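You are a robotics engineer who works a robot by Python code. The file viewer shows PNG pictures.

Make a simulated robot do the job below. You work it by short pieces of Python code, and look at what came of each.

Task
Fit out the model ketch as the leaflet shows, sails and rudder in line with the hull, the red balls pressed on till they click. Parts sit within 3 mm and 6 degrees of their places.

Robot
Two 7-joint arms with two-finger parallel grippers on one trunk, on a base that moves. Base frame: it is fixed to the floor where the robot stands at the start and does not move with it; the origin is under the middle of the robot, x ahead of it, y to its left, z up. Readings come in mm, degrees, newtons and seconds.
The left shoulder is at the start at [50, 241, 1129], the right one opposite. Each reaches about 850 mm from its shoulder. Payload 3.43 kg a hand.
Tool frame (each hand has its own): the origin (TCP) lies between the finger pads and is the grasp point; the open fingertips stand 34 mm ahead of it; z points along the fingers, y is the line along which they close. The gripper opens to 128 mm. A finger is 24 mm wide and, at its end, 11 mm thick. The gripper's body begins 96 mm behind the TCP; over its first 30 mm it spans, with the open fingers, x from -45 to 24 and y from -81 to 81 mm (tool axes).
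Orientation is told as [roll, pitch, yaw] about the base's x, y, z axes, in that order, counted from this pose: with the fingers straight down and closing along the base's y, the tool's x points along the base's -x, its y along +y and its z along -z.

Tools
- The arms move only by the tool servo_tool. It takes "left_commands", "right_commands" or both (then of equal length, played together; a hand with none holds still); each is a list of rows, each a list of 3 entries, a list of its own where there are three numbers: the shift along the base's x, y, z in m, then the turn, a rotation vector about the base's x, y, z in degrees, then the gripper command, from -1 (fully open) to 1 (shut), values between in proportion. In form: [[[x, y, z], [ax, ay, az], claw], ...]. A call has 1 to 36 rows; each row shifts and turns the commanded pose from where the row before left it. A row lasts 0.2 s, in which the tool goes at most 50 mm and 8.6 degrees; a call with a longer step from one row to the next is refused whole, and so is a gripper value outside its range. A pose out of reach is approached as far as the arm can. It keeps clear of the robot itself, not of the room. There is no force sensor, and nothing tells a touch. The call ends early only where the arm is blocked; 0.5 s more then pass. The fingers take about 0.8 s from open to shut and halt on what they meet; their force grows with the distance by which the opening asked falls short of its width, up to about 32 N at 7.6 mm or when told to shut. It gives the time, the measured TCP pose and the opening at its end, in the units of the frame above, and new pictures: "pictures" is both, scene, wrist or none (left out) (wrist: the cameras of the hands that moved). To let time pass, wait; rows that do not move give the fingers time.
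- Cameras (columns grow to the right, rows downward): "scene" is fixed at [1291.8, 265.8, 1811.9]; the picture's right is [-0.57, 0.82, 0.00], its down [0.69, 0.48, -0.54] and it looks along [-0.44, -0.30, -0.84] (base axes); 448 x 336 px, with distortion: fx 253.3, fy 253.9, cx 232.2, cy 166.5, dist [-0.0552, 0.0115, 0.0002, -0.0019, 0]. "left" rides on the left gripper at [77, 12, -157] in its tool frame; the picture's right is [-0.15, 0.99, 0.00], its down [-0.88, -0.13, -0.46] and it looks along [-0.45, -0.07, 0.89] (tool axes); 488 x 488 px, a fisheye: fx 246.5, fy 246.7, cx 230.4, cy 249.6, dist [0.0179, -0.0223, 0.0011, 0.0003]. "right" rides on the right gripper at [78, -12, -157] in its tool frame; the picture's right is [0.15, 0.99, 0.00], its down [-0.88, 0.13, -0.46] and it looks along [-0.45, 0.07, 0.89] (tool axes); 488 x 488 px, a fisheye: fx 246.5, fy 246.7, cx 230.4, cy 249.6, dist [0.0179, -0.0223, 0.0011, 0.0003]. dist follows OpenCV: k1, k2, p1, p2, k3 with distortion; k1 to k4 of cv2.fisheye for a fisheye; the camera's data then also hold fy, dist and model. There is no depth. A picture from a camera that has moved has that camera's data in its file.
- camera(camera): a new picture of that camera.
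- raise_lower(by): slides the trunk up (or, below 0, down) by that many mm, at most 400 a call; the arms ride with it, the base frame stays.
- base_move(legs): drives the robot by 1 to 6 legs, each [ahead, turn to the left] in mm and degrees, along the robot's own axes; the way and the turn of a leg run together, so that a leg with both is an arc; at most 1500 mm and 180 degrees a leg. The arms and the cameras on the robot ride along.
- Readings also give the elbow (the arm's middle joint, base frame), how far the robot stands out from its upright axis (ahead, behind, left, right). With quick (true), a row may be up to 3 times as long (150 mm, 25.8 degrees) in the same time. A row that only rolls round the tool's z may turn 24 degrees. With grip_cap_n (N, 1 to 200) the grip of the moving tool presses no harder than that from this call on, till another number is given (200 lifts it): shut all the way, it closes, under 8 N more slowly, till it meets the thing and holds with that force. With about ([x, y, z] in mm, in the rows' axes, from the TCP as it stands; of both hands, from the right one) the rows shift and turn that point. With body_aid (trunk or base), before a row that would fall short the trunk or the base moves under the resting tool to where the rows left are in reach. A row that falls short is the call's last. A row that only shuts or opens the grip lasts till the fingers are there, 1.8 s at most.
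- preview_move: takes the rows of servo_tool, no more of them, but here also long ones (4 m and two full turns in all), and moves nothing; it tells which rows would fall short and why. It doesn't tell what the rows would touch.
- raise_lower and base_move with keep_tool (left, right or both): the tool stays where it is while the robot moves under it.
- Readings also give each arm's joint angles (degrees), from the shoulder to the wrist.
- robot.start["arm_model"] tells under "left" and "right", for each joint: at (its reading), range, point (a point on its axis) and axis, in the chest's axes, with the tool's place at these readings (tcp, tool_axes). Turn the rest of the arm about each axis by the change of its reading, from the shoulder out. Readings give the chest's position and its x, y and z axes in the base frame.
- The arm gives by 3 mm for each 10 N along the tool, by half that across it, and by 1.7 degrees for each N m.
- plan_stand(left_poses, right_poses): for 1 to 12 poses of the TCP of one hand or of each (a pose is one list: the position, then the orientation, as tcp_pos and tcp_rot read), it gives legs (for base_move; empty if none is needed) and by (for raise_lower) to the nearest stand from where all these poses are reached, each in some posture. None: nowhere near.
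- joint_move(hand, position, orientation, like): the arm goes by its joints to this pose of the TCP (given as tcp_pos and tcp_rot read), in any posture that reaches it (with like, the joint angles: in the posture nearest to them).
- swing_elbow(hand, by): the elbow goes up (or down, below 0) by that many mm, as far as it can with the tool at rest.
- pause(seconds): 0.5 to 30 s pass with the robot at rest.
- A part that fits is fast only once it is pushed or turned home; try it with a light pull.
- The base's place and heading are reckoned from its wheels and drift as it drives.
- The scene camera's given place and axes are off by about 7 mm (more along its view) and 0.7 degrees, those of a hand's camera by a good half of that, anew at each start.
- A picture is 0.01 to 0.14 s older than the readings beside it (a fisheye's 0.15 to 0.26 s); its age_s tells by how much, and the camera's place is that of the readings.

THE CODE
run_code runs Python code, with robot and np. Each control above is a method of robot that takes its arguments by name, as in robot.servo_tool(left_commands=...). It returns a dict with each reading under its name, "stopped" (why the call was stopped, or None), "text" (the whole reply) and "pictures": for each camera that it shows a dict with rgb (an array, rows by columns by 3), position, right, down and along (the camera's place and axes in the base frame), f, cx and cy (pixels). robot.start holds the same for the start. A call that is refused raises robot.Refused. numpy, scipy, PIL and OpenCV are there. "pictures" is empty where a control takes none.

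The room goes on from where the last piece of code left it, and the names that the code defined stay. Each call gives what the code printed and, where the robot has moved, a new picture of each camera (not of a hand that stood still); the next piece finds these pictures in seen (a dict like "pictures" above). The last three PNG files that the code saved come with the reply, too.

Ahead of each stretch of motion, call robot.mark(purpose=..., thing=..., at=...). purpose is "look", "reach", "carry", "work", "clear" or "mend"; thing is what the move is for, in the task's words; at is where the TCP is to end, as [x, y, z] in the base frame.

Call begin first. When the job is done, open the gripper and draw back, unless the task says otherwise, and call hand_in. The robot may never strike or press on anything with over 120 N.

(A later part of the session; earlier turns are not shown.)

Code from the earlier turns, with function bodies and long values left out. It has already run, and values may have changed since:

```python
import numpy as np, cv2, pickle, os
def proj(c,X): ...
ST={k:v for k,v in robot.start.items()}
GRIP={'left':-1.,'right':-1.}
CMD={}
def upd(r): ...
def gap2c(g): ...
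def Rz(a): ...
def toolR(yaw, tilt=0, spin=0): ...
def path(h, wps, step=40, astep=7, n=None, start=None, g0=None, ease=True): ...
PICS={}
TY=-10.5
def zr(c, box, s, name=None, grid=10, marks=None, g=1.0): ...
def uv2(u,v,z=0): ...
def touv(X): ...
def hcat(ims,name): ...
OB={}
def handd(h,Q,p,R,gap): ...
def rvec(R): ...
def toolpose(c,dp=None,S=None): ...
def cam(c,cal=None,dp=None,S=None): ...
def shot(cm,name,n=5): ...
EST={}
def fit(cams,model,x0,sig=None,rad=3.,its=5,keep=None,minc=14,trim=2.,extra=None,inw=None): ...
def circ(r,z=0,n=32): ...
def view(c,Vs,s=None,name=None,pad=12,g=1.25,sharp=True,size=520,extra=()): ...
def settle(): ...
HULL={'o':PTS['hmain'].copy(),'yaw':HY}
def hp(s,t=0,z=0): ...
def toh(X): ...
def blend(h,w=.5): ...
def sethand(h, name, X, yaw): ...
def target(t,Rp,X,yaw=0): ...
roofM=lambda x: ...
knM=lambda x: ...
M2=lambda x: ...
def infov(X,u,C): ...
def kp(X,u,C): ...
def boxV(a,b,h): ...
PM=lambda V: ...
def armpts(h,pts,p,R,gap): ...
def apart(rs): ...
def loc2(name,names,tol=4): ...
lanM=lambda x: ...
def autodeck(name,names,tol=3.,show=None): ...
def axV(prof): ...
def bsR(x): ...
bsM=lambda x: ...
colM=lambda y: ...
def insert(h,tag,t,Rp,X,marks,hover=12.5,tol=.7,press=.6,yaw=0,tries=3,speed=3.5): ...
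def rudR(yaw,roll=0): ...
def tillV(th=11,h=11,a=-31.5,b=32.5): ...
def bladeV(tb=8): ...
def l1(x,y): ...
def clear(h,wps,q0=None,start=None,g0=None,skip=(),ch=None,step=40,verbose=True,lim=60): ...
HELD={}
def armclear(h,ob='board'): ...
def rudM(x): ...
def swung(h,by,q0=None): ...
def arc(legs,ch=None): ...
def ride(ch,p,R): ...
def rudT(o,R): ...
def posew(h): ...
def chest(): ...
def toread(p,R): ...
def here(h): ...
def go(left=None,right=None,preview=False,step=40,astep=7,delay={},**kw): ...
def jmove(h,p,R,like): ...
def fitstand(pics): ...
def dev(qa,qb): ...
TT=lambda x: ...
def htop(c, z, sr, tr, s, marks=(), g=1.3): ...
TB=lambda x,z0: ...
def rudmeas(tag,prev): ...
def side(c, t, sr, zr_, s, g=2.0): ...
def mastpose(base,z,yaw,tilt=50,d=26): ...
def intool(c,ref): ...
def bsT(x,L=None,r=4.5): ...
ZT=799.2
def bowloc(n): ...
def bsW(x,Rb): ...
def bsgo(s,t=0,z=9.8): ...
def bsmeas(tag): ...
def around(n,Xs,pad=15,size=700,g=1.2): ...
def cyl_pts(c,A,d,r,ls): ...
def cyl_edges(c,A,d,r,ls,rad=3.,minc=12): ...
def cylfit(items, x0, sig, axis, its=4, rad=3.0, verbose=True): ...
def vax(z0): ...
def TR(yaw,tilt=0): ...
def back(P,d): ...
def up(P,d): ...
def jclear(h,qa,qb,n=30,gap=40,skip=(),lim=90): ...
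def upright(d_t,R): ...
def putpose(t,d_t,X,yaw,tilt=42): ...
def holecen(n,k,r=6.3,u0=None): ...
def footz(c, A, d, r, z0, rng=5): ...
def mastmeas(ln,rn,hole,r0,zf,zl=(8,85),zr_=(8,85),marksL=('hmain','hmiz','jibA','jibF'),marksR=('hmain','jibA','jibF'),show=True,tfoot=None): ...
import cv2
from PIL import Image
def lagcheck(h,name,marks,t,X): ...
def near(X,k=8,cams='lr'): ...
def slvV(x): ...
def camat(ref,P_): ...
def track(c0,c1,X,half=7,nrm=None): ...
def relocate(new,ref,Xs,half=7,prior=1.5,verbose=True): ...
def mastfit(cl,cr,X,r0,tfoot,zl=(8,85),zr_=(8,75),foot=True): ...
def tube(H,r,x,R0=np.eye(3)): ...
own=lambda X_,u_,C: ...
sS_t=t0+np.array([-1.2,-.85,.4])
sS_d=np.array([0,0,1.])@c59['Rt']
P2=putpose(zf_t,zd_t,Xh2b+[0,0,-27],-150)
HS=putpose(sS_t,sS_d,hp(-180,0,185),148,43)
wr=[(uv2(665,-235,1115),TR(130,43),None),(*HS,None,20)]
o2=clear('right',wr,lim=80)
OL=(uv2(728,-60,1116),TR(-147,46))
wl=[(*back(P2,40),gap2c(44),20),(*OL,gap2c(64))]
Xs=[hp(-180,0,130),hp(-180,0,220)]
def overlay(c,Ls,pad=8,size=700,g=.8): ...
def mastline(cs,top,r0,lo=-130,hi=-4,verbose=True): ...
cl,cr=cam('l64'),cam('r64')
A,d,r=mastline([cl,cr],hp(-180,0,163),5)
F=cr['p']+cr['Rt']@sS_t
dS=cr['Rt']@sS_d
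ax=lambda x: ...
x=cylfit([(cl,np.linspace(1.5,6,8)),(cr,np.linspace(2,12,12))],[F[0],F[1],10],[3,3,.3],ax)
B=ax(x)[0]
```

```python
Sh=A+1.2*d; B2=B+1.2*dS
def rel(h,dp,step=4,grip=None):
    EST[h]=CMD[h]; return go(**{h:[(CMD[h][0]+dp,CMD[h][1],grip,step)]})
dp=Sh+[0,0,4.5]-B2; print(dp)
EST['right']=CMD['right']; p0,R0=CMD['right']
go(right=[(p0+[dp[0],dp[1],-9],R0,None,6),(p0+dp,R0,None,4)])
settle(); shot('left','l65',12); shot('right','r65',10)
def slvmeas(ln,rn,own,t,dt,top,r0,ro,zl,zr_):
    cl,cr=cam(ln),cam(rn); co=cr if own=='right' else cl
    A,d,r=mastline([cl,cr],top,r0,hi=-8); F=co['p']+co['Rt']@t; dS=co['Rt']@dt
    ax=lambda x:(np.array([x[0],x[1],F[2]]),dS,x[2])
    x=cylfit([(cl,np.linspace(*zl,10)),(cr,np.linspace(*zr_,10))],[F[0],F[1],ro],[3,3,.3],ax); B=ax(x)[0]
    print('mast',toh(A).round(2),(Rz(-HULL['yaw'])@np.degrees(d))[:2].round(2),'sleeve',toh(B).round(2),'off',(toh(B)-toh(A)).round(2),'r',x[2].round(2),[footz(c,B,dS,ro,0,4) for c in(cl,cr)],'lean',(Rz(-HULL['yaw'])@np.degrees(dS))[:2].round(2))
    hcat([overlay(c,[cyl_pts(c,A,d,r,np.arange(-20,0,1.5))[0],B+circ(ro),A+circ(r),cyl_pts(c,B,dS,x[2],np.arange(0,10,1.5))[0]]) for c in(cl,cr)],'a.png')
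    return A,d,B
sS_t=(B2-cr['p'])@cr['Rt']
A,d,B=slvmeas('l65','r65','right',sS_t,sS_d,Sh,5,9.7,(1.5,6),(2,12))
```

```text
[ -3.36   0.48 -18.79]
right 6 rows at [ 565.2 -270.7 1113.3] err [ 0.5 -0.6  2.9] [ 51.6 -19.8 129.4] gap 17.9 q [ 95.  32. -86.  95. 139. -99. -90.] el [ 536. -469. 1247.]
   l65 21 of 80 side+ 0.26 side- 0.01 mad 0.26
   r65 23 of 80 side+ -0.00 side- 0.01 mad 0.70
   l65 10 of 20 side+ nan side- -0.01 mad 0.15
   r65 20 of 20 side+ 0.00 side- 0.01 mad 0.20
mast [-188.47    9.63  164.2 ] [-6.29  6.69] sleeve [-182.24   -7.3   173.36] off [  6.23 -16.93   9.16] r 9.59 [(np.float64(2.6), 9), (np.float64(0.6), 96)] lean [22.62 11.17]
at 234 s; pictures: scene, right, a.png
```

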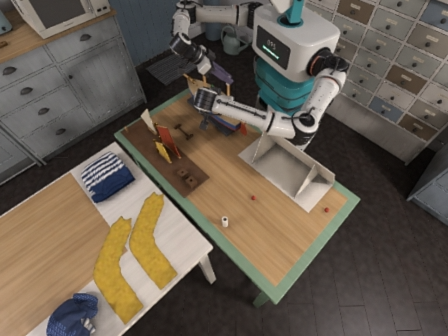

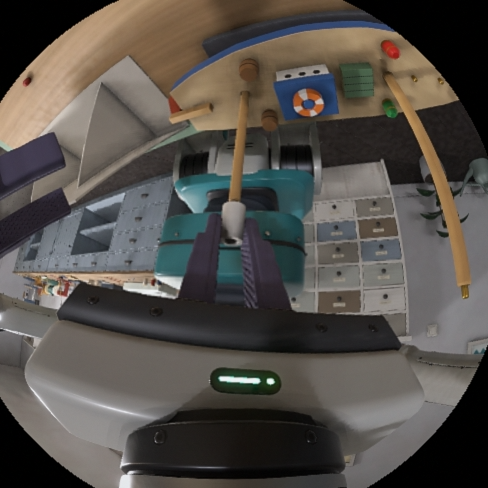

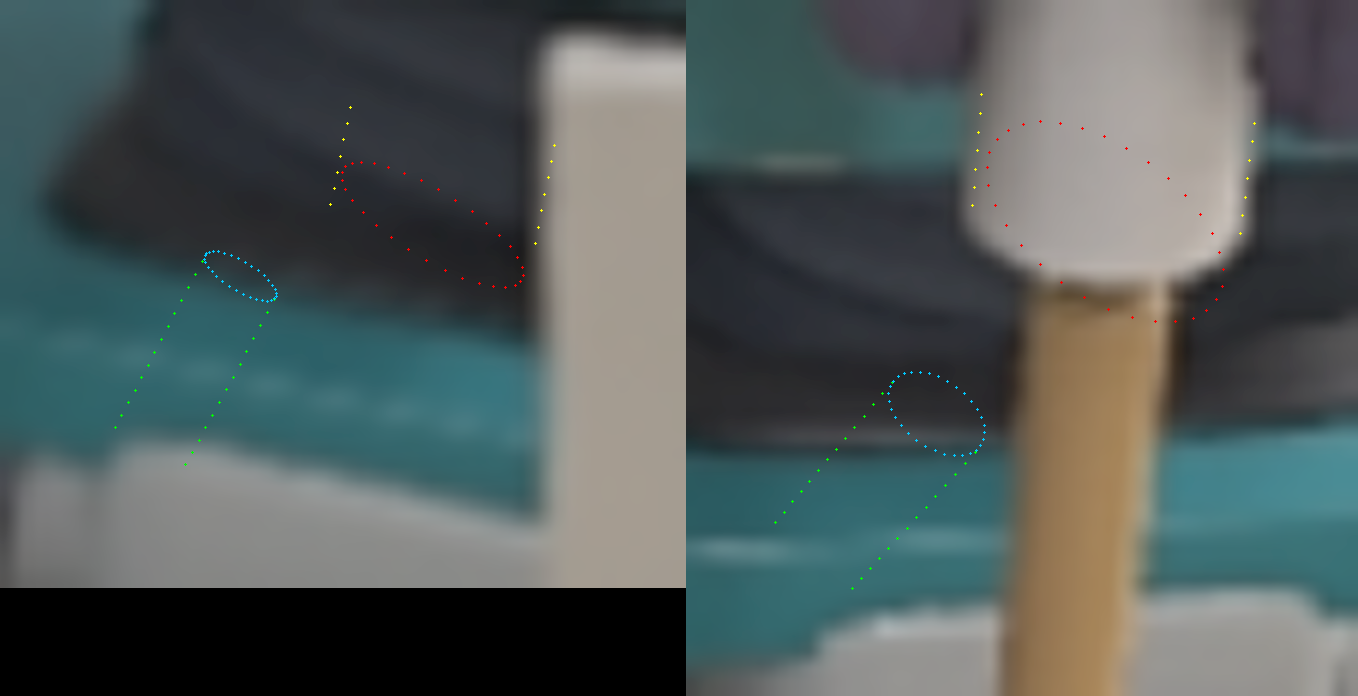

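```python
import types,builtins
def gnames(co):
    import dis
    s={i.argval for i in dis.get_instructions(co) if i.opname=='LOAD_GLOBAL'}
    for k in co.co_consts:
        if isinstance(k,types.CodeType): s|=gnames(k)
    return s
used={}
for n_,f_ in list(globals().items()):
    if isinstance(f_,types.FunctionType) and f_.__globals__ is globals():
        for g_ in gnames(f_.__code__):
            if g_ in globals() and not isinstance(globals()[g_],(types.FunctionType,types.ModuleType,type)): used.setdefault(g_,[]).append(n_)
print({k:v[:4] for k,v in used.items()})
R0=np.diag([-1.,1,-1])
print(rvec(posew('right')[1]@CMD['right'][1].T), rvec(toolR(TY+148,43)@CMD['right'][1].T))
shot('left','l65',12); shot('right','r65',10)
A,d,B=slvmeas('l65','r65','right',sS_t,sS_d,Sh,5,9.7,(1.5,6),(2,12))
```

```text
{'R0': ['rpy2R', 'R2rpy', 'toolR'], 'robot': ['snap', 'go', 'grip', 'fakecam'], 'ST': ['upd', 'pose', 'chest', 'show'], 'CURSTAND': ['chest', 'go', 'shot', 'posew'], 'AM': ['fk', 'ik', 'ikbest', 'jac'], 'GRIP': ['path', 'go', 'grip'], 'EST': ['go', 'here', 'locate', 'blend'], 'CMD': ['go', 'shot', 'blend', 'insert'], 'PICS': ['shot', 'l1', 'cam', 'tcam'], 'P': ['fakecam'], 'ey': ['leaf', 'uv2', 'touv', 'l1'], 'Bc': ['leaf', 'l1', 'leafim', 'leafz'], 'Bu': ['leaf', 'l1', 'leafim', 'leafz'], 'ex': ['uv2', 'touv'], 'TY': ['stand', 'mastpose', 'TR'], 'KN': ['sim'], 'CAMOFF': ['handd', 'armpts'], 'OB': ['clear', 'armclear', 'jclear'], 'HELD': ['clear'], 'HE0': ['meas', 'mkcam'], 'STAND': ['standT', 'BA', 'fitstand'], 'DP': ['toolpose', 'BA', 'locate', 'rudmeas'], 'CAL': ['cam', 'tcam', 'BA'], 'OBS': ['obs', 'BA', 'addf', 'autodeck'], 'PRI': ['BA'], 'PTS': ['BA', 'addf', 'autodeck', 'polyobs'], 'FING': ['addf', 'fprior', 'dropf'], 'HOLES': ['autodeck', '_autodeck'], 'DATA':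 ['evalk'], 'HULL': ['hp', 'toh', 'hullfit', 'sethand'], 'ZT': ['lanM', 'slvV'], 'xro': ['knM'], 'xbs': ['colM'], 'xr_': ['rudT'], 'b_': ['TT', 'TB'], 'x0': ['TT'], 'a_': ['TT', 'TB'], 'deckl': ['rudmeas'], 'Rrudp': ['rudmeas'], 'rud_t': ['rudmeas'], 'Rbsp': ['bsT', 'bsgo', 'bsmeas'], 'Lb': ['bsT'], 'bs_t': ['bsT', 'bsgo', 'bsmeas'], 'ringb': ['bowloc'], 'F': ['ax'], 'dS': ['ax']}
[0.02 0.22 0.17] [-0.02 -0.15 -0.  ]
   l65 80 of 80 side+ -0.05 side- -0.04 mad 0.21
   r65 66 of 80 side+ 0.06 side- 0.03 mad 0.24
   l65 13 of 20 side+ -0.06 side- -0.12 mad 0.07
   r65 20 of 20 side+ 0.07 side- 0.02 mad 0.15
mast [-179.17   -1.12  164.2 ] [ 0.27 -0.57] sleeve [-179.06   -0.64  170.05] off [0.11 0.47 5.85] r 9.64 [(np.float64(-1.2), 42), (np.float64(0.0), 98)] lean [0.03 0.24]
at 234 s; pictures: a.png
```

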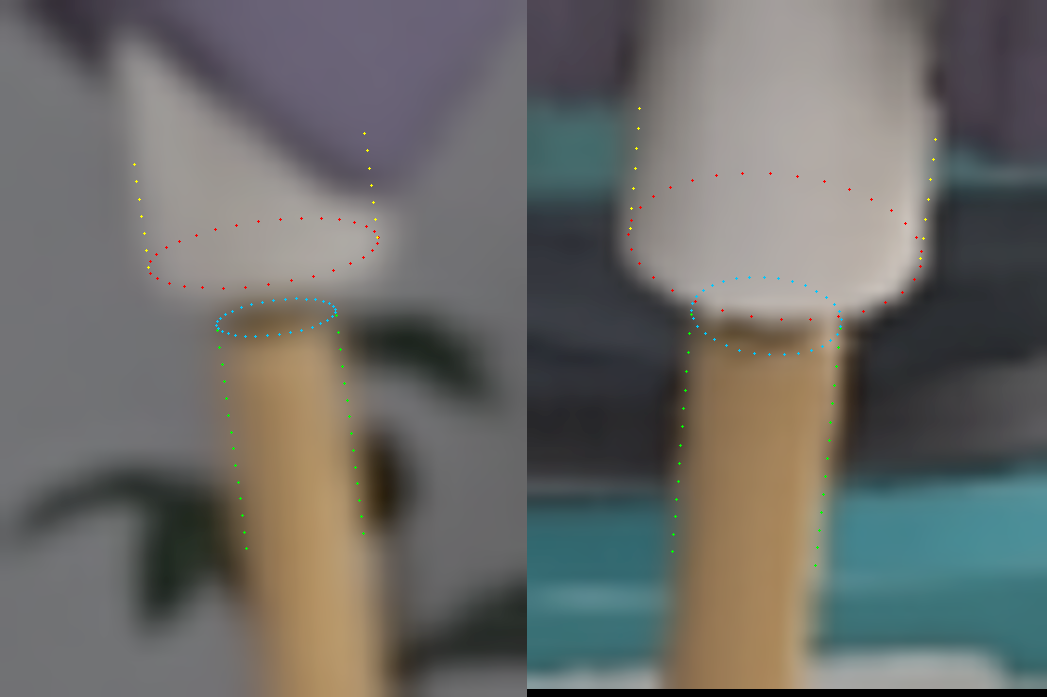

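```python
rel('right',np.array([-.1,0,-12]),3)
settle(); shot('left','l66',10); shot('right','r66',8)
A,d,B=slvmeas('l66','r66','right',sS_t,sS_d,Sh-[0,0,7],5,9.7,(1.5,6),(2,12))
```

```text
right 6 rows at [ 565.2 -271.3 1099.8] err [ 0.7 -1.2  1.4] [0.  0.2 0.2] gap 17.9 q [ 94.  32. -86.  95. 137. -98. -91.] el [ 540. -468. 1241.]
   l66 76 of 80 side+ -0.13 side- -0.08 mad 0.19
   r66 66 of 80 side+ 0.10 side- 0.04 mad 0.29
   l66 17 of 20 side+ -0.13 side- -0.21 mad 0.15
   r66 20 of 20 side+ -0.02 side- 0.07 mad 0.13
mast [-178.82   -2.16  157.2 ] [ 0.22 -0.49] sleeve [-179.17   -2.76  156.69] off [-0.35 -0.6  -0.51] r 10.18 [(np.float64(-0.9), 34), (np.float64(-1.1), 78)] lean [0.01 0.21]
at 236 s; pictures: scene, right, a.png
```

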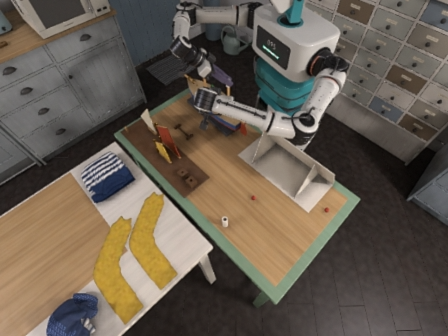

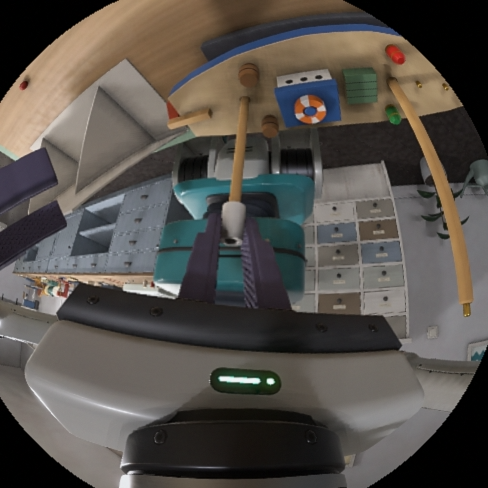

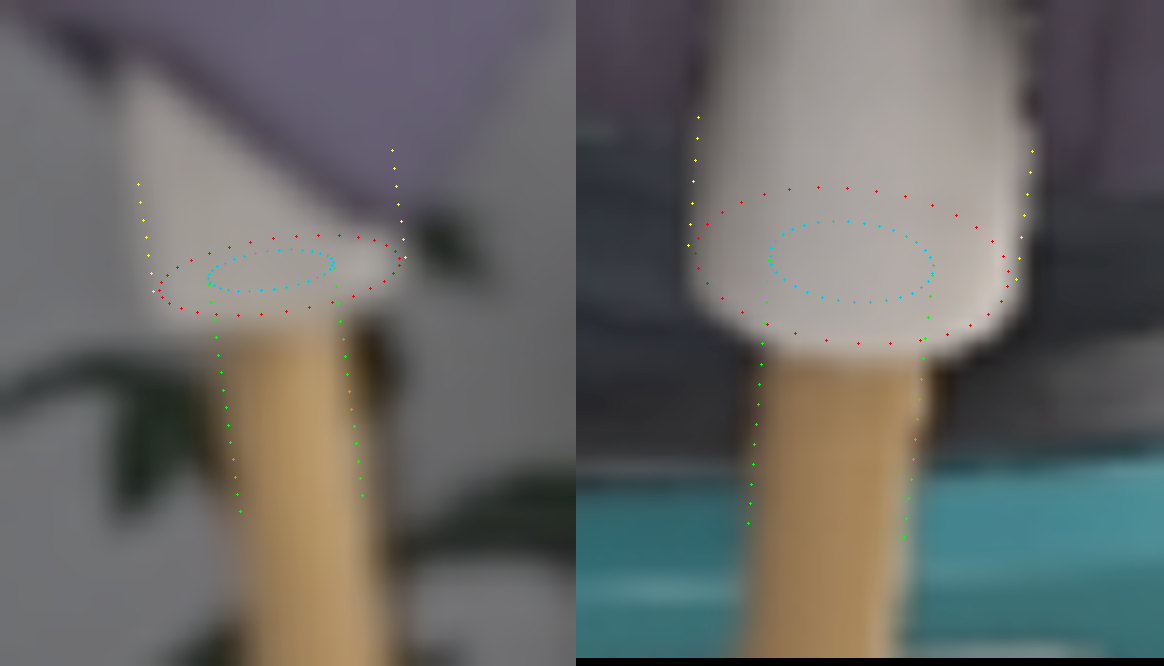

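```python
SL=np.array([1008.6,34.4])
for yaw,tilt in[(0,43),(20,43),(-20,43),(10,38)]:
    GL=mastpose(SL,ZT+42,yaw,tilt,22); preL=up(back(GL,45),10)
    wl=[(uv2(880,20,1105),TR(-75,44),gap2c(50)),(*up(back(GL,50),90),gap2c(44)),(*preL,None,25)]
    o=clear('left',wl+[(*GL,None)],lim=80,skip=('slvL',))
pC,RC=CMD['right']; dlat=Rz(HULL['yaw'])@np.array([-.6,1.8,0]); zS=toh(B)[2]-1
wr=[(pC+dlat+[0,0,36-zS],RC,None,12)]
o=clear('right',wr,lim=50); go(left=wl,right=wr,preview=True)
```

```text
left 27 rows; end q [  71.   58. -100.   93.   30.  -45.   80.] elbow [ 624.  413. 1161.] maxerr 0.0 margins [77. 55. 47. 30. 32. 22. 92.] 
    {'board': (11, 'fore', 26)}
left 30 rows; end q [  73.   49. -101.   90.   30.  -64.   98.] elbow [ 654.  374. 1153.] maxerr 0.0 margins [76. 55. 46. 28. 32. 22. 74.] 
    {'board': (19, 'elbow', 29)}
left 24 rows; end q [  71.   64. -100.   89.   48.  -26.   46.] elbow [ 605.  434. 1168.] maxerr 0.0 margins [78. 55. 47. 36. 32. 22. 95.] 
    {'board': (10, 'fore', 23)}
left 29 rows; end q [  75.   53. -102.   90.   39.  -54.   84.] elbow [ 644.  392. 1166.] maxerr 0.0 margins [76. 55. 45. 31. 32. 21. 88.] 
    {'board': (30, 'fore', 28)}
right 11 rows; end q [ 83.  31. -94.  94. 127. -90. -99.] elbow [ 543. -468. 1189.] maxerr 0.0 margins [77. 54. 53. 48. 27. 17. 73.] 
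    {'deck': (40, 'fing', 10), 'cabin': (23, 'fing', 10), 'barrels': (26, 'fing', 10), 'rudderP': (42, 'fing', 10), 'main': (20, 'fore', 10), 'miz': (8, 'fing', 0)}
hands apart (54, 0, 'body', 0)
27 rows: every row is in reach
at 236 s; pictures: scene
```

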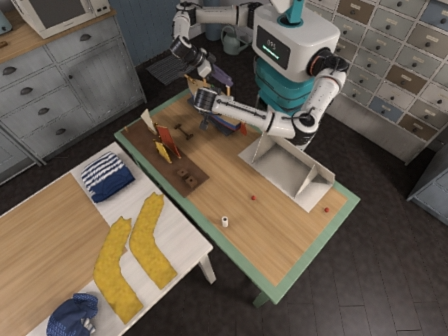

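```python
GL=mastpose(SL,ZT+45,10,40,22); preL=up(back(GL,42),8)
wl=[(uv2(880,20,1105),TR(-75,43),gap2c(50)),(*up(back(GL,50),90),gap2c(44)),(*preL,None,25)]
for by in(0.01,50,90):
    q_,el=swung('left',by); print(by,q_.round(),touv(el).round())
    o=clear('left',wl+[(*GL,None)],q0=q_,lim=80,skip=('slvL',))
    k_=len(path('left',wl[:2],start=here('left'))[0])-1
o=clear('left',wl[:2],lim=80,skip=('slvL',))
for by in(50,80):
    q_,el=swung('left',by,o[-1][0]); print('late',by,q_.round(),touv(el).round())
    o2=clear('left',wl[2:]+[(*GL,None)],q0=q_,start=wl[1][:2],lim=80,skip=('slvL',))
```

```text
0.01 [ 89.  30. -78.  79. 133. -95. -79.] [ 707.  278. 1222.]
left 29 rows; end q [  75.   54. -103.   92.   35.  -55.   87.] elbow [ 643.  394. 1167.] maxerr 0.0 margins [75. 55. 44. 30. 31. 22. 85.] 
    {'board': (28, 'fore', 28)}
50 [101.  31. -97.  79. 145. -88. -87.] [ 702.  281. 1271.]
left 29 rows; end q [  89.   50. -123.   92.   38.  -49.   96.] elbow [ 660.  379. 1206.] maxerr 0.0 margins [56. 56. 24. 30. 20. 28. 76.] 
    {'board': (54, 'fore', 28)}
90 [ 110.   29. -111.   79.  156.  -84.  -95.] [ 695.  274. 1310.]
left 29 rows; end q [  89.   50. -123.   92.   38.  -49.   96.] elbow [ 660.  379. 1207.] maxerr 0.0 margins [48. 54. 20. 30. 12. 32. 76.] 
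    {'board': (54, 'fore', 28)}
left 24 rows; end q [ 87.  62. -97. 109.  46. -70.  79.] elbow [ 620.  426. 1212.] maxerr 0.0 margins [76. 55. 50. 30. 32. 21. 93.] 
    {'board': (60, 'fing', 0)}
late 50 [ 107.   59. -122.  109.   51.  -62.   87.] [ 626.  416. 1263.]
left 6 rows; end q [  89.   50. -123.   92.   38.  -49.   96.] elbow [ 660.  379. 1207.] maxerr 0.0 margins [ 65.  73.  24.  36. 115.  54.  76.] 
    {'board': (54, 'fore', 5)}
late 80 [ 116.   55. -134.  109.   53.  -57.   91.] [ 630.  405. 1292.]
left 6 rows; end q [  89.   50. -123.   92.   38.  -49.   96.] elbow [ 661.  378. 1208.] maxerr 0.0 margins [ 59.  73.  17.  36. 114.  57.  75.] 
    {'board': (55, 'fore', 5)}
at 236 s; pictures: none, as the robot has not moved
```

```python
robot.mark(purpose='reach',thing='long sleeve',at=GL[0].round().tolist())
upd(robot.swing_elbow(hand='left',by=45)); print(np.round(ST['left_joint angles']),(posew('left')[0]-CMD['left'][0]).round(1))
EST['right']=CMD['right']
o=clear('left',wl+[(*GL,None)],lim=80,skip=('slvL',)); assert go(left=wl,right=wr,preview=True,delay={'right':4})
robot.mark(purpose='carry',thing='short sleeve',at=(wr[0][0]-[0,0,34]).round().tolist())
go(left=wl,right=wr,delay={'right':4}); armclear('left'); armclear('right','main')
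settle(); shot('left','l67',10); shot('right','r67',8)
c=cam('l67'); x,i=fit([c],lambda x:slvV([x[0],x[1],x[2],11]),[*SL,60.5],[3,3,.7],minc=8); print(x.round(2),i['mad']); xl67=x
hcat([view(c,[slvV([*x,11])],size=500),zr(PICS['r67'],(170,150,330,300),5)],'a.png')
```

```text
[100.  31. -96.  79. 145. -89. -87.] [-0.5 -0.7 -0.5]
left 29 rows; end q [  89.   51. -122.   92.   38.  -50.   96.] elbow [ 659.  380. 1205.] maxerr 0.0 margins [56. 56. 25. 30. 21. 27. 76.] 
    {'board': (53, 'fore', 28)}
hands apart (55, 0, 'body', 0)
27 rows: every row is in reach
left 27 rows at [967.5  34.7 898.9] err [ 0.  -0.1 -2.3] [-0.2 -0.3  0.2] gap 44.0 q [  94.   54. -123.  102.   38.  -55.   97.] el [ 650.  397. 1231.]
right 27 rows at [ 567.3 -270.2  981.5] err [ 0.9 -0.3  2.8] [0.  0.2 0.2] gap 17.9 q [  83.   31.  -94.   94.  126.  -90. -100.] el [ 539. -466. 1190.]
left board {'fing': 234, 'body': 145, 'cam': 119, 'wrist': 88, 'fore': 61, 'upper': 112}
right main {'fing': 132, 'body': 73, 'cam': 151, 'wrist': 116, 'fore': 20, 'upper': 87}
[1007.59   34.73   58.56] 0.14
at 243 s; pictures: scene, right, left, a.png
```

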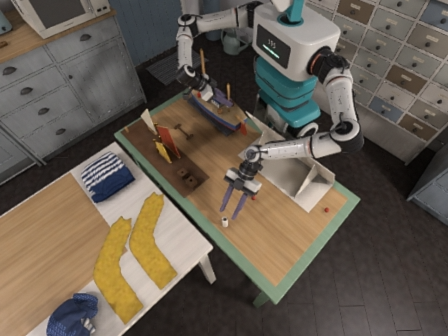

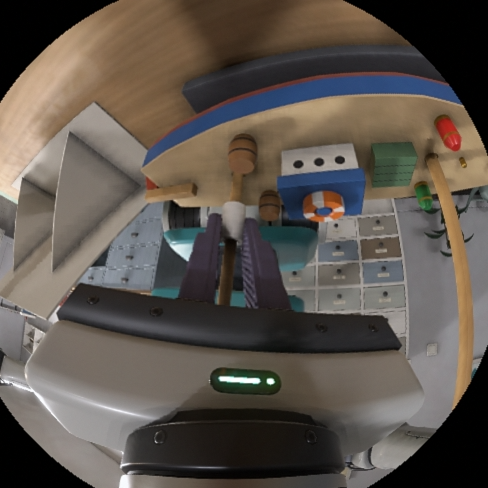

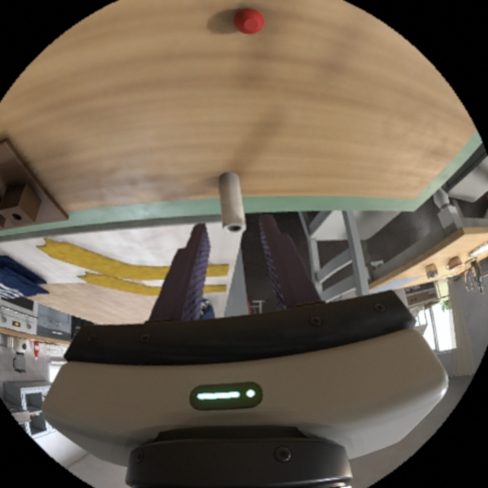

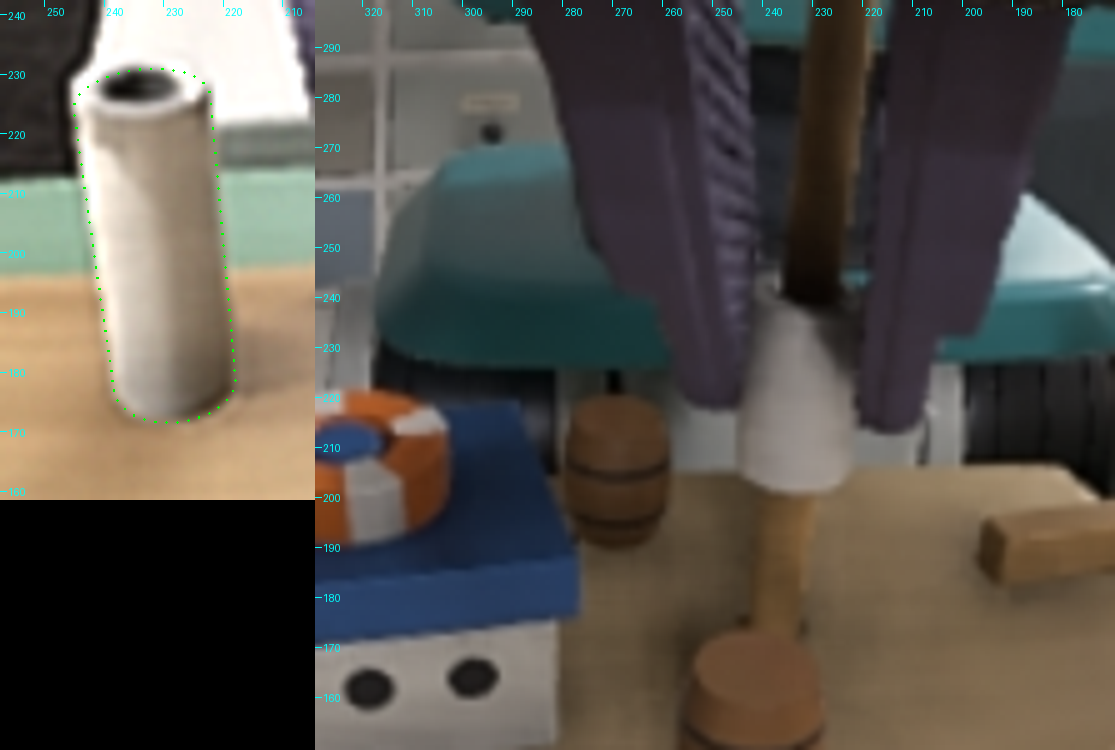

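```python
SL=np.array([1008.2,34.6]); GL=mastpose(SL,ZT+45,10,40,22)
EST['left']=toolpose(PICS['l67']); blend('left',.4); EST['right']=CMD['right']; pC,RC=CMD['right']
go(left=[(*GL,gap2c(36),12)],right=[(pC+[0,0,-28],RC,None,8),(pC+[0,0,-36.5],RC,None,3)])
settle(); shot('left','l68',10); shot('right','r68',8)
c=cam('l68'); print('sleeve in tool',(np.array([*SL,ZT+45])-c['p'])@c['Rt'])
x,i=fit([c],lambda x:slvV([x[0],x[1],x[2],11]),[*SL,60],[2,2,.7],minc=8); print(x.round(2),i['mad'],(np.array([*x[:2],ZT+45])-c['p'])@c['Rt']); xl68=x
hcat([view(c,[slvV([*x,11])],size=500),zr(PICS['r68'],(170,150,330,300),5,g=1.3)],'a.png')
```

```text
left 8 rows at [995.2  34.2 861. ] err [ 1.1 -0.5 -0.1] [-0.1 -0.2  0.2] gap 36.3 q [  89.   50. -122.   92.   38.  -49.   96.] el [ 666.  379. 1208.]
right 8 rows at [ 567.3 -269.2  945.3] err [0.8 0.7 3.1] [0.  0.3 0.2] gap 17.9 q [  80.   30.  -96.   92.  124.  -87. -102.] el [ 540. -464. 1174.]
sleeve in tool [ 0.99  0.85 22.09]
[1007.66   33.63   59.61] 0.12 [ 1.39 -0.13 21.75]
at 246 s; pictures: scene, right, left, a.png
```

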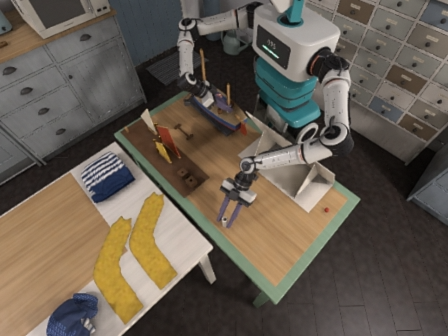

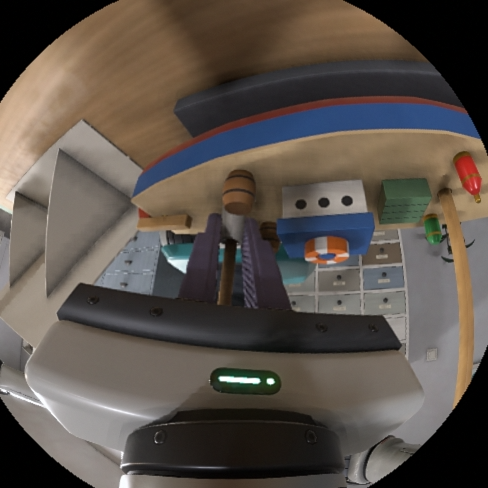

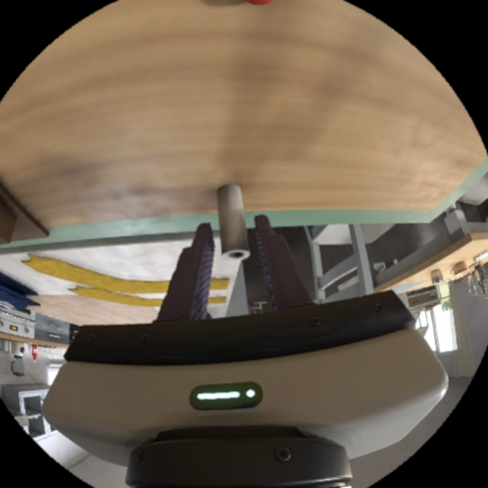

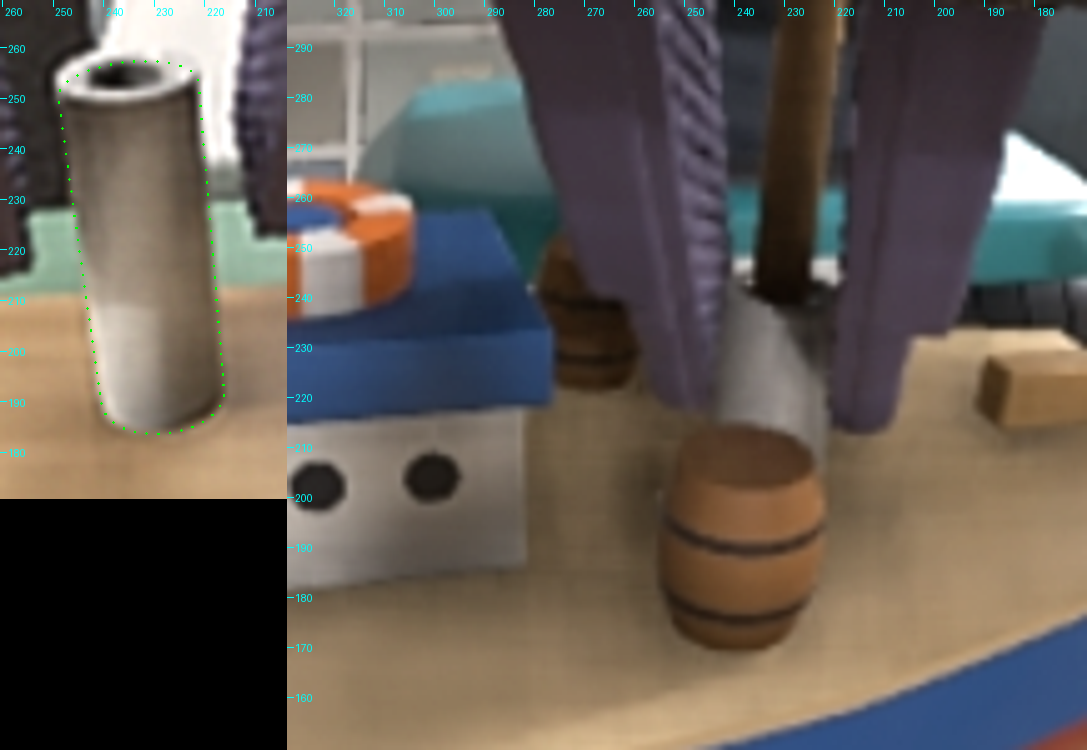

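```python
robot.mark(purpose='clear',thing='short sleeve',at=back(CMD['right'],50)[0].round().tolist())
r_=upd(robot.servo_tool(left_commands=[[[0,0,0],[0,0,0],1]],right_commands=[[[0,0,0],[0,0,0],gap2c(29)]])); GRIP['left']=1; GRIP['right']=gap2c(29); HELD['left']=22; HELD['right']=None
settle(); print(ST['left_finger_gap'],ST['right_finger_gap']); shot('left','l69',10); shot('right','r69',8)
c=cam('l69'); x,i=fit([c],lambda x:circ(6.7)+x[:3],[1007.8,34,ZT+60],[1,2,1],minc=14,rad=2.5); print(x.round(2),i['mad'])
sL_t=(x-[0,0,60]-c['p'])@c['Rt']; sL_d=np.array([0,0,1.])@c['Rt']; print(sL_t,sL_d)
hcat([view(c,[slvV([x[0],x[1],60,11]),circ(6.7)+x],size=500),zr(PICS['r69'],(170,150,330,300),5,g=1.3)],'a.png')
OB.pop('slvL',None)
Gc=here('left'); Gr=here('right')
HL=putpose(sL_t,sL_d,hp(0,0,266),-130,40)
wl=[(*up(Gc,70),None,25),(uv2(930,80,1100),TR(-20,40),None),(uv2(780,-170,1225),TR(-80,40),None),(*up(HL,10),None),(*HL,None,10)]
o=clear('left',wl,lim=80); o2=clear('left',[(*up(HL,-264.5),None)],q0=o[-1][0],start=HL,lim=60)
OR=(uv2(755,-415,1165),TR(98,50))
wr=[(*up(back(Gr,48),12),None,16),(uv2(730,-270,1050),TR(128,45),gap2c(50)),(*OR,None)]
o=clear('right',wr,lim=70); go(left=wl,right=wr,preview=True)
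cc=camat('r69',OR); v=touv(cc['position'])-touv(hp(0,0,250)); print([proj(cc,hp(0,0,z)).round() for z in(150,250,300)],np.degrees(np.arctan2(-v[1],-v[0])),np.linalg.norm(v))
```

```text
20.2 29.0
[1007.9    33.35  859.98] 0.38
[29.67 -1.77 54.91] [-0.65 -0.   -0.76]
left 27 rows; end q [108.  -9. -78.  65. 129. -75. -40.] elbow [ 673.   77. 1324.] maxerr 0.0 margins [51. 14. 25. 35. 35. 40. 77.] 
    {'board': (60, 'fore', 0), 'main': (42, 'fing', 26)}
left 8 rows; end q [ 83.  -6. -97.  75. 114. -52. -48.] elbow [ 693.   88. 1186.] maxerr 0.0 margins [ 64.  15.  50.  66.  36.  43. 124.] 
    {'board': (56, 'elbow', 7), 'deck': (25, 'fing', 7), 'cabin': (42, 'fing', 7), 'lanterns': (19, 'fing', 7), 'main': (8, 'fing', 1), 'miz': (30, 'body', 7)}
right 13 rows; end q [ 101.   43.  -93.   42.  143. -112.  -96.] elbow [ 497. -510. 1270.] maxerr 0.0 margins [69. 53. 51. 40. 21.  3. 66.] 
    {'deck': (13, 'fing', 0), 'cabin': (2, 'fing', 0), 'barrels': (8, 'fing', 0), 'rudderP': (24, 'fing', 0), 'main': (18, 'fore', 0), 'miz': (14, 'fing', 0)}
hands apart (92, 0, 'body', 17)
27 rows: every row is in reach
[array([343., 200.]), array([344., 270.]), array([343., 309.])] 128.96896073548578 333.69752519587166
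at 247 s; pictures: scene, right, left, a.png
```

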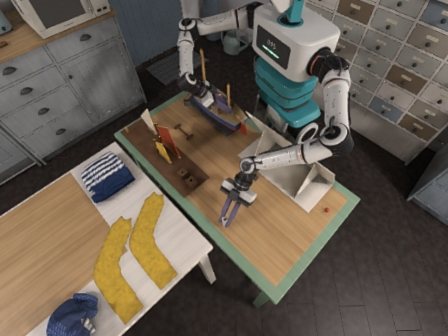

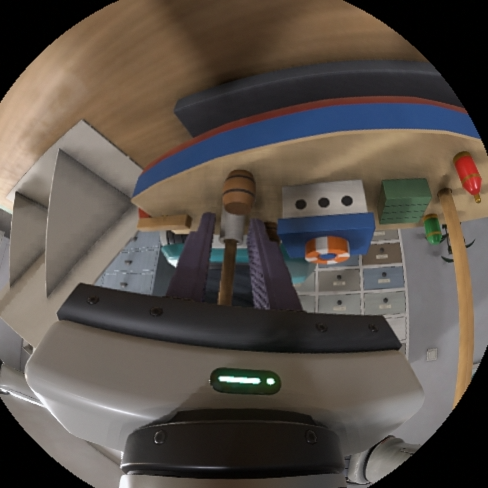

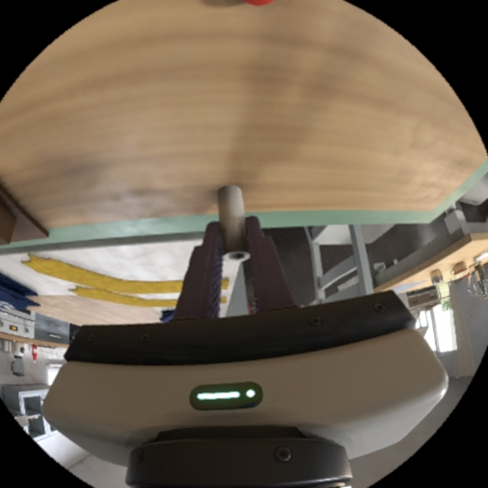

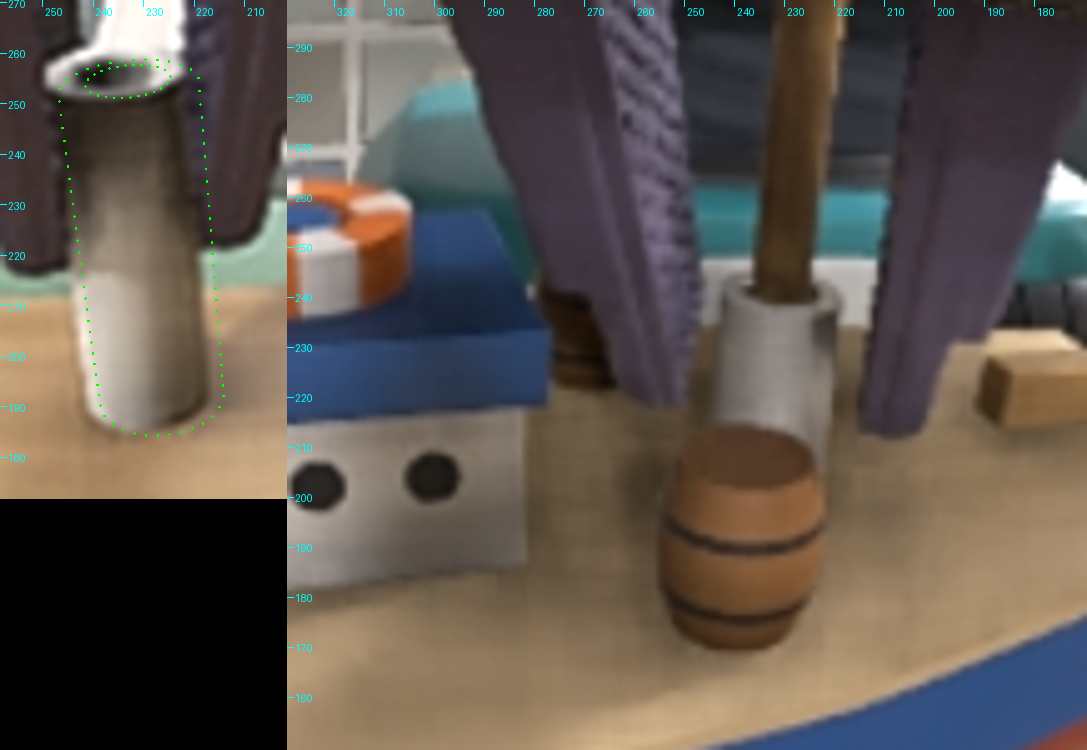

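```python
sL_t[1]=0.0
HL=putpose(sL_t,sL_d,hp(0,0,267),-126,40)
wl=[(*up(Gc,70),None,25),(uv2(930,80,1100),TR(-20,40),None),(uv2(780,-170,1225),TR(-80,40),None),(*up(HL,8),None),(*HL,None,10)]
o=clear('left',wl,lim=80); o2=clear('left',[(*up(HL,-265.5),None)],q0=o[-1][0],start=HL,lim=60)
OR=(uv2(752,-400,1160),TR(90,50))
wr=[(*up(back(Gr,48),14),None,16),(uv2(730,-270,1050),TR(125,45),gap2c(50)),(*OR,None)]
o=clear('right',wr,lim=70); ok=go(left=wl,right=wr,preview=True)
cc=camat('r69',OR); v=touv(cc['position'])-touv(hp(0,0,250)); print([proj(cc,hp(0,0,z)).round() for z in(150,250,300)],np.degrees(np.arctan2(-v[1],-v[0])),np.linalg.norm(v))
print('left down vs right',min(min(v.min() for v in handd('right',Q,*OR,50).values())-r for x in o2 for Q,r in armpts('left',x[1],x[2],x[3],22)))
```

```text
left 26 rows; end q [109.  -7. -78.  70. 127. -71. -34.] elbow [ 675.   87. 1328.] maxerr 0.0 margins [51. 16. 25. 35. 36. 43. 77.] 
    {'board': (60, 'fore', 0), 'main': (43, 'fing', 25)}
left 8 rows; end q [ 85.  -4. -98.  79. 112. -48. -41.] elbow [ 696.   95. 1192.] maxerr 0.0 margins [ 63.  17.  49.  63.  38.  46. 131.] 
    {'deck': (25, 'fing', 7), 'cabin': (41, 'fing', 7), 'lanterns': (18, 'fing', 7), 'main': (10, 'fing', 1), 'miz': (18, 'body', 7)}
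right 14 rows; end q [  99.   51.  -89.   58.  142. -100.  -85.] elbow [ 461. -537. 1259.] maxerr 0.0 margins [71. 53. 51. 53. 22. 14. 68.] 
    {'deck': (12, 'fing', 0), 'cabin': (2, 'fing', 0), 'barrels': (8, 'fing', 0), 'rudderP': (23, 'fing', 0), 'main': (18, 'fore', 0), 'miz': (14, 'fing', 0)}
hands apart (103, 0, 'fing', 22)
26 rows: every row is in reach
[array([363., 194.]), array([367., 271.]), array([366., 313.])] 126.26443264719235 307.1102292671741
left down vs right 38.79220440585212
at 247 s; pictures: scene
```

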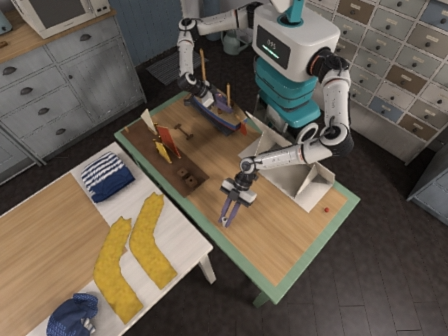

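```python
HL=putpose(sL_t,sL_d,hp(0,0,267),-133,40); wl[-2:]=[(*up(HL,8),None),(*HL,None,10)]
OR=(uv2(760,-410,1160),TR(90,50)); wr[-1]=(*OR,None)
o=clear('left',wl,lim=80); o2=clear('left',[(*up(HL,-265.5),None)],q0=o[-1][0],start=HL,lim=60)
m_=min(min(v.min() for v in handd('right',Q,*OR,50).values())-r for x in o2 for Q,r in armpts('left',x[1],x[2],x[3],22)); print(m_)
assert go(left=wl,right=wr,preview=True) and m_>30
robot.mark(purpose='carry',thing='long sleeve',at=up(HL,-265.5)[0].round().tolist())
go(left=wl,right=wr)
settle(); shot('left','l70',12); shot('right','r70',10)
Xs=[hp(0,0,200),hp(0,0,310)]
hcat([around('l70',Xs,size=800,pad=25),around('r70',Xs,size=800,pad=25)],'a.png')
```

```text
left 27 rows; end q [108. -10. -77.  63. 130. -77. -43.] elbow [ 670.   71. 1322.] maxerr 0.0 margins [51. 13. 25. 35. 34. 37. 77.] 
    {'board': (60, 'fore', 0), 'main': (43, 'fing', 26)}
left 8 rows; end q [ 83.  -7. -96.  73. 116. -55. -52.] elbow [ 690.   84. 1183.] maxerr 0.0 margins [ 64.  14.  51.  63.  35.  40. 120.] 
    {'board': (52, 'elbow', 7), 'deck': (25, 'fing', 7), 'cabin': (41, 'fing', 7), 'lanterns': (19, 'fing', 7), 'main': (10, 'fing', 1), 'miz': (36, 'body', 7)}
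44.323416096445676
hands apart (101, 0, 'body', 17)
27 rows: every row is in reach
left 27 rows at [ 523.9 -428.6 1232.3] err [-0.7 -0.5  1. ] [-0.  -0.1 -0. ] gap 20.2 q [108. -10. -78.  63. 130. -77. -44.] el [ 673.   71. 1325.]
right 27 rows at [ 673.2 -541.3 1161.8] err [0.6 0.4 1.8] [ 0.2 -0.  -0.3] gap 50.2 q [  98.   49.  -86.   54.  140. -103.  -86.] el [ 464. -530. 1257.]
at 254 s; pictures: scene, right, left, a.png
```

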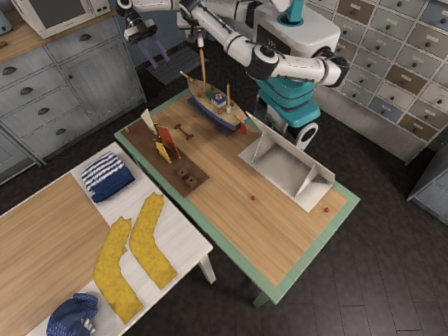

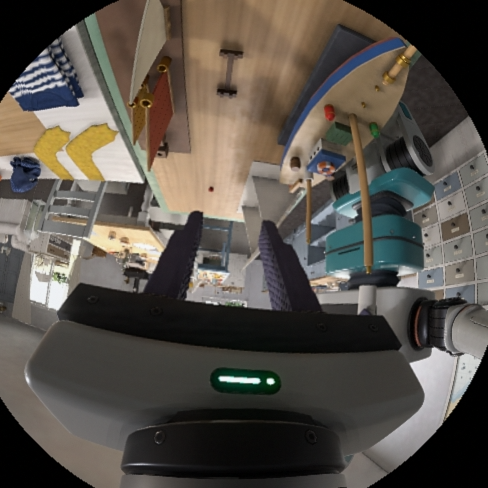

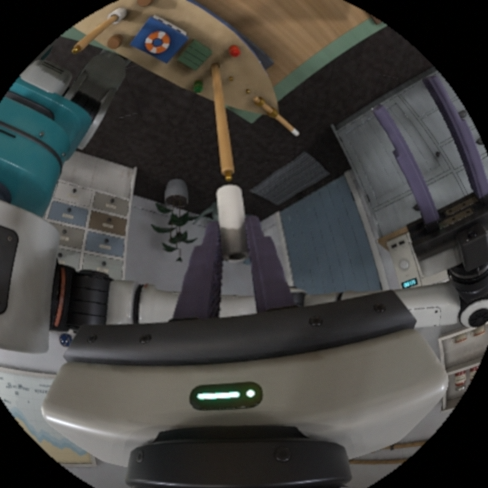

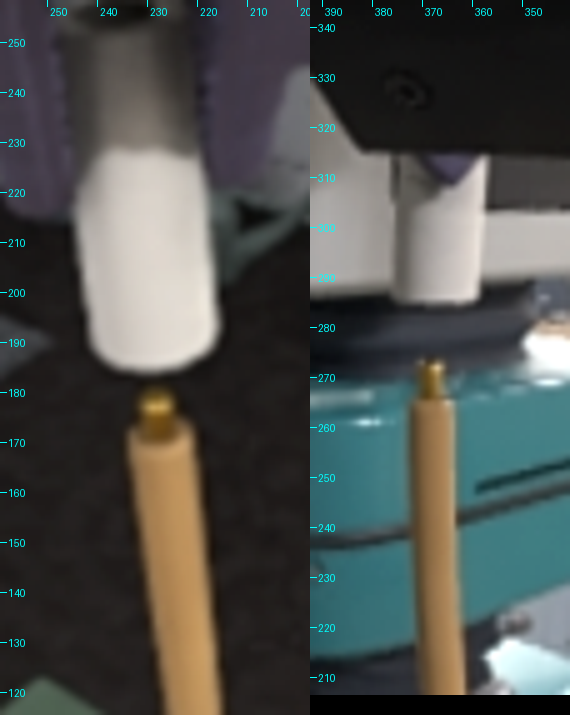

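```python
A,d,B=slvmeas('l70','r70','left',sL_t,sL_d,hp(0,0,243),6,11,(2,25),(2,24))
cl,cr=cam('l70'),cam('r70'); print([footz(c,A,d,6,0,5) for c in(cl,cr)], toh(cl['p']+cl['Rt']@sL_t))
hcat([overlay(c,[cyl_pts(c,A,d,6,np.arange(-20,0,1.5))[0],B+circ(11),A+circ(6),cyl_pts(c,B,cl['Rt']@sL_d,11,np.arange(0,25,1.5))[0]],size=850) for c in(cl,cr)],'a.png')
```

```text
l70 76 of 80 side+ -0.12 side- -0.10 mad 0.12
   r70 67 of 80 side+ 0.19 side- 0.13 mad 0.19
   l70 20 of 20 side+ -0.03 side- -0.07 mad 0.12
   r70 20 of 20 side+ 0.12 side- 0.18 mad 0.19
mast [  0.51  -0.04 243.  ] [-0.03  0.17] sleeve [ -1.08  -0.05 268.06] off [-1.59 -0.   25.06] r 11.27 [(np.float64(0.2), 113), (np.float64(-0.1), 100)] lean [ 0.03 -0.09]
[(np.float64(2.8), 43), (np.float64(0.9), 41)] [ -0.58  -0.66 268.06]
at 254 s; pictures: a.png
```

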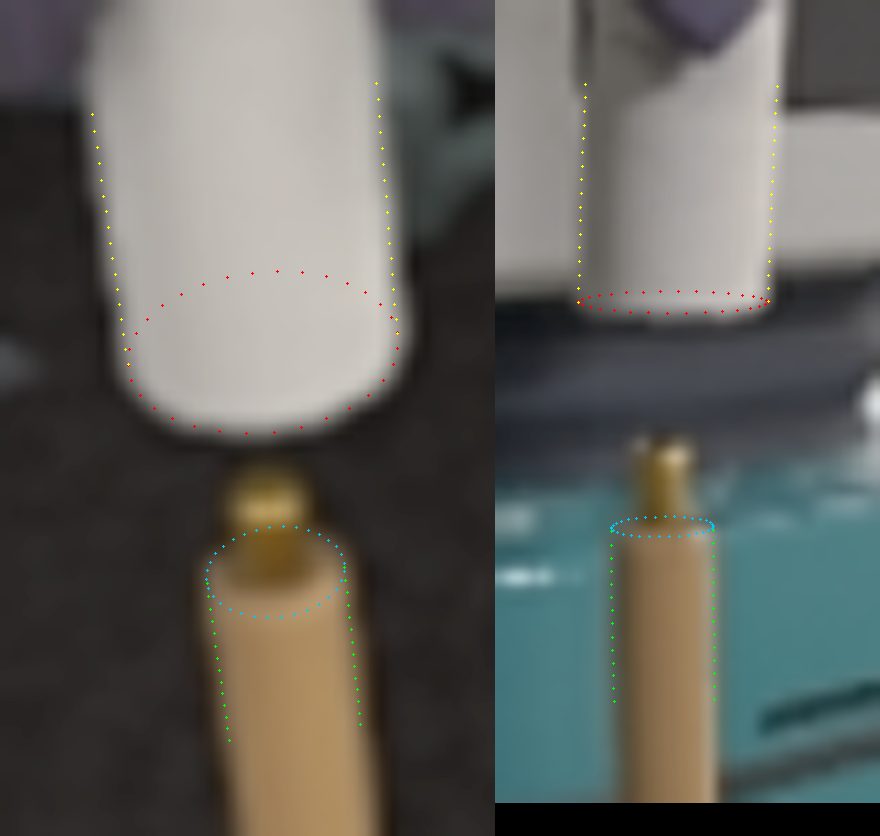

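```python
ShM=A.copy(); sL_t=(B-cl['p'])@cl['Rt']
dp=Rz(HULL['yaw'])@np.array([1.4,0,0]); EST['left']=CMD['left']; pC,RC=CMD['left']
go(left=[(pC+dp+[0,0,-10],RC,None,6),(pC+dp+[0,0,-20.5],RC,None,4)])
settle(); shot('left','l71',12); shot('right','r71',10)
A,d,B=slvmeas('l71','r71','left',sL_t,sL_d,ShM,6,11,(2,25),(2,24))
```

```text
left 6 rows at [ 524.8 -431.  1210.8] err [ 0.6 -1.6  0. ] [ 0.  -0.1  0. ] gap 20.2 q [106.  -9. -78.  65. 128. -75. -44.] el [ 678.   71. 1312.]
   l71 79 of 80 side+ -0.08 side- -0.07 mad 0.11
   r71 66 of 80 side+ 0.15 side- 0.11 mad 0.15
   l71 20 of 20 side+ -0.01 side- -0.10 mad 0.12
   r71 19 of 20 side+ 0.06 side- 0.11 mad 0.10
mast [  1.04   0.55 243.  ] [-0.03  0.19] sleeve [  1.85   1.9  246.52] off [0.81 1.35 3.52] r 11.27 [(np.float64(0.3), 66), (np.float64(-0.3), 84)] lean [ 0.04 -0.03]
at 256 s; pictures: scene, left, a.png
```

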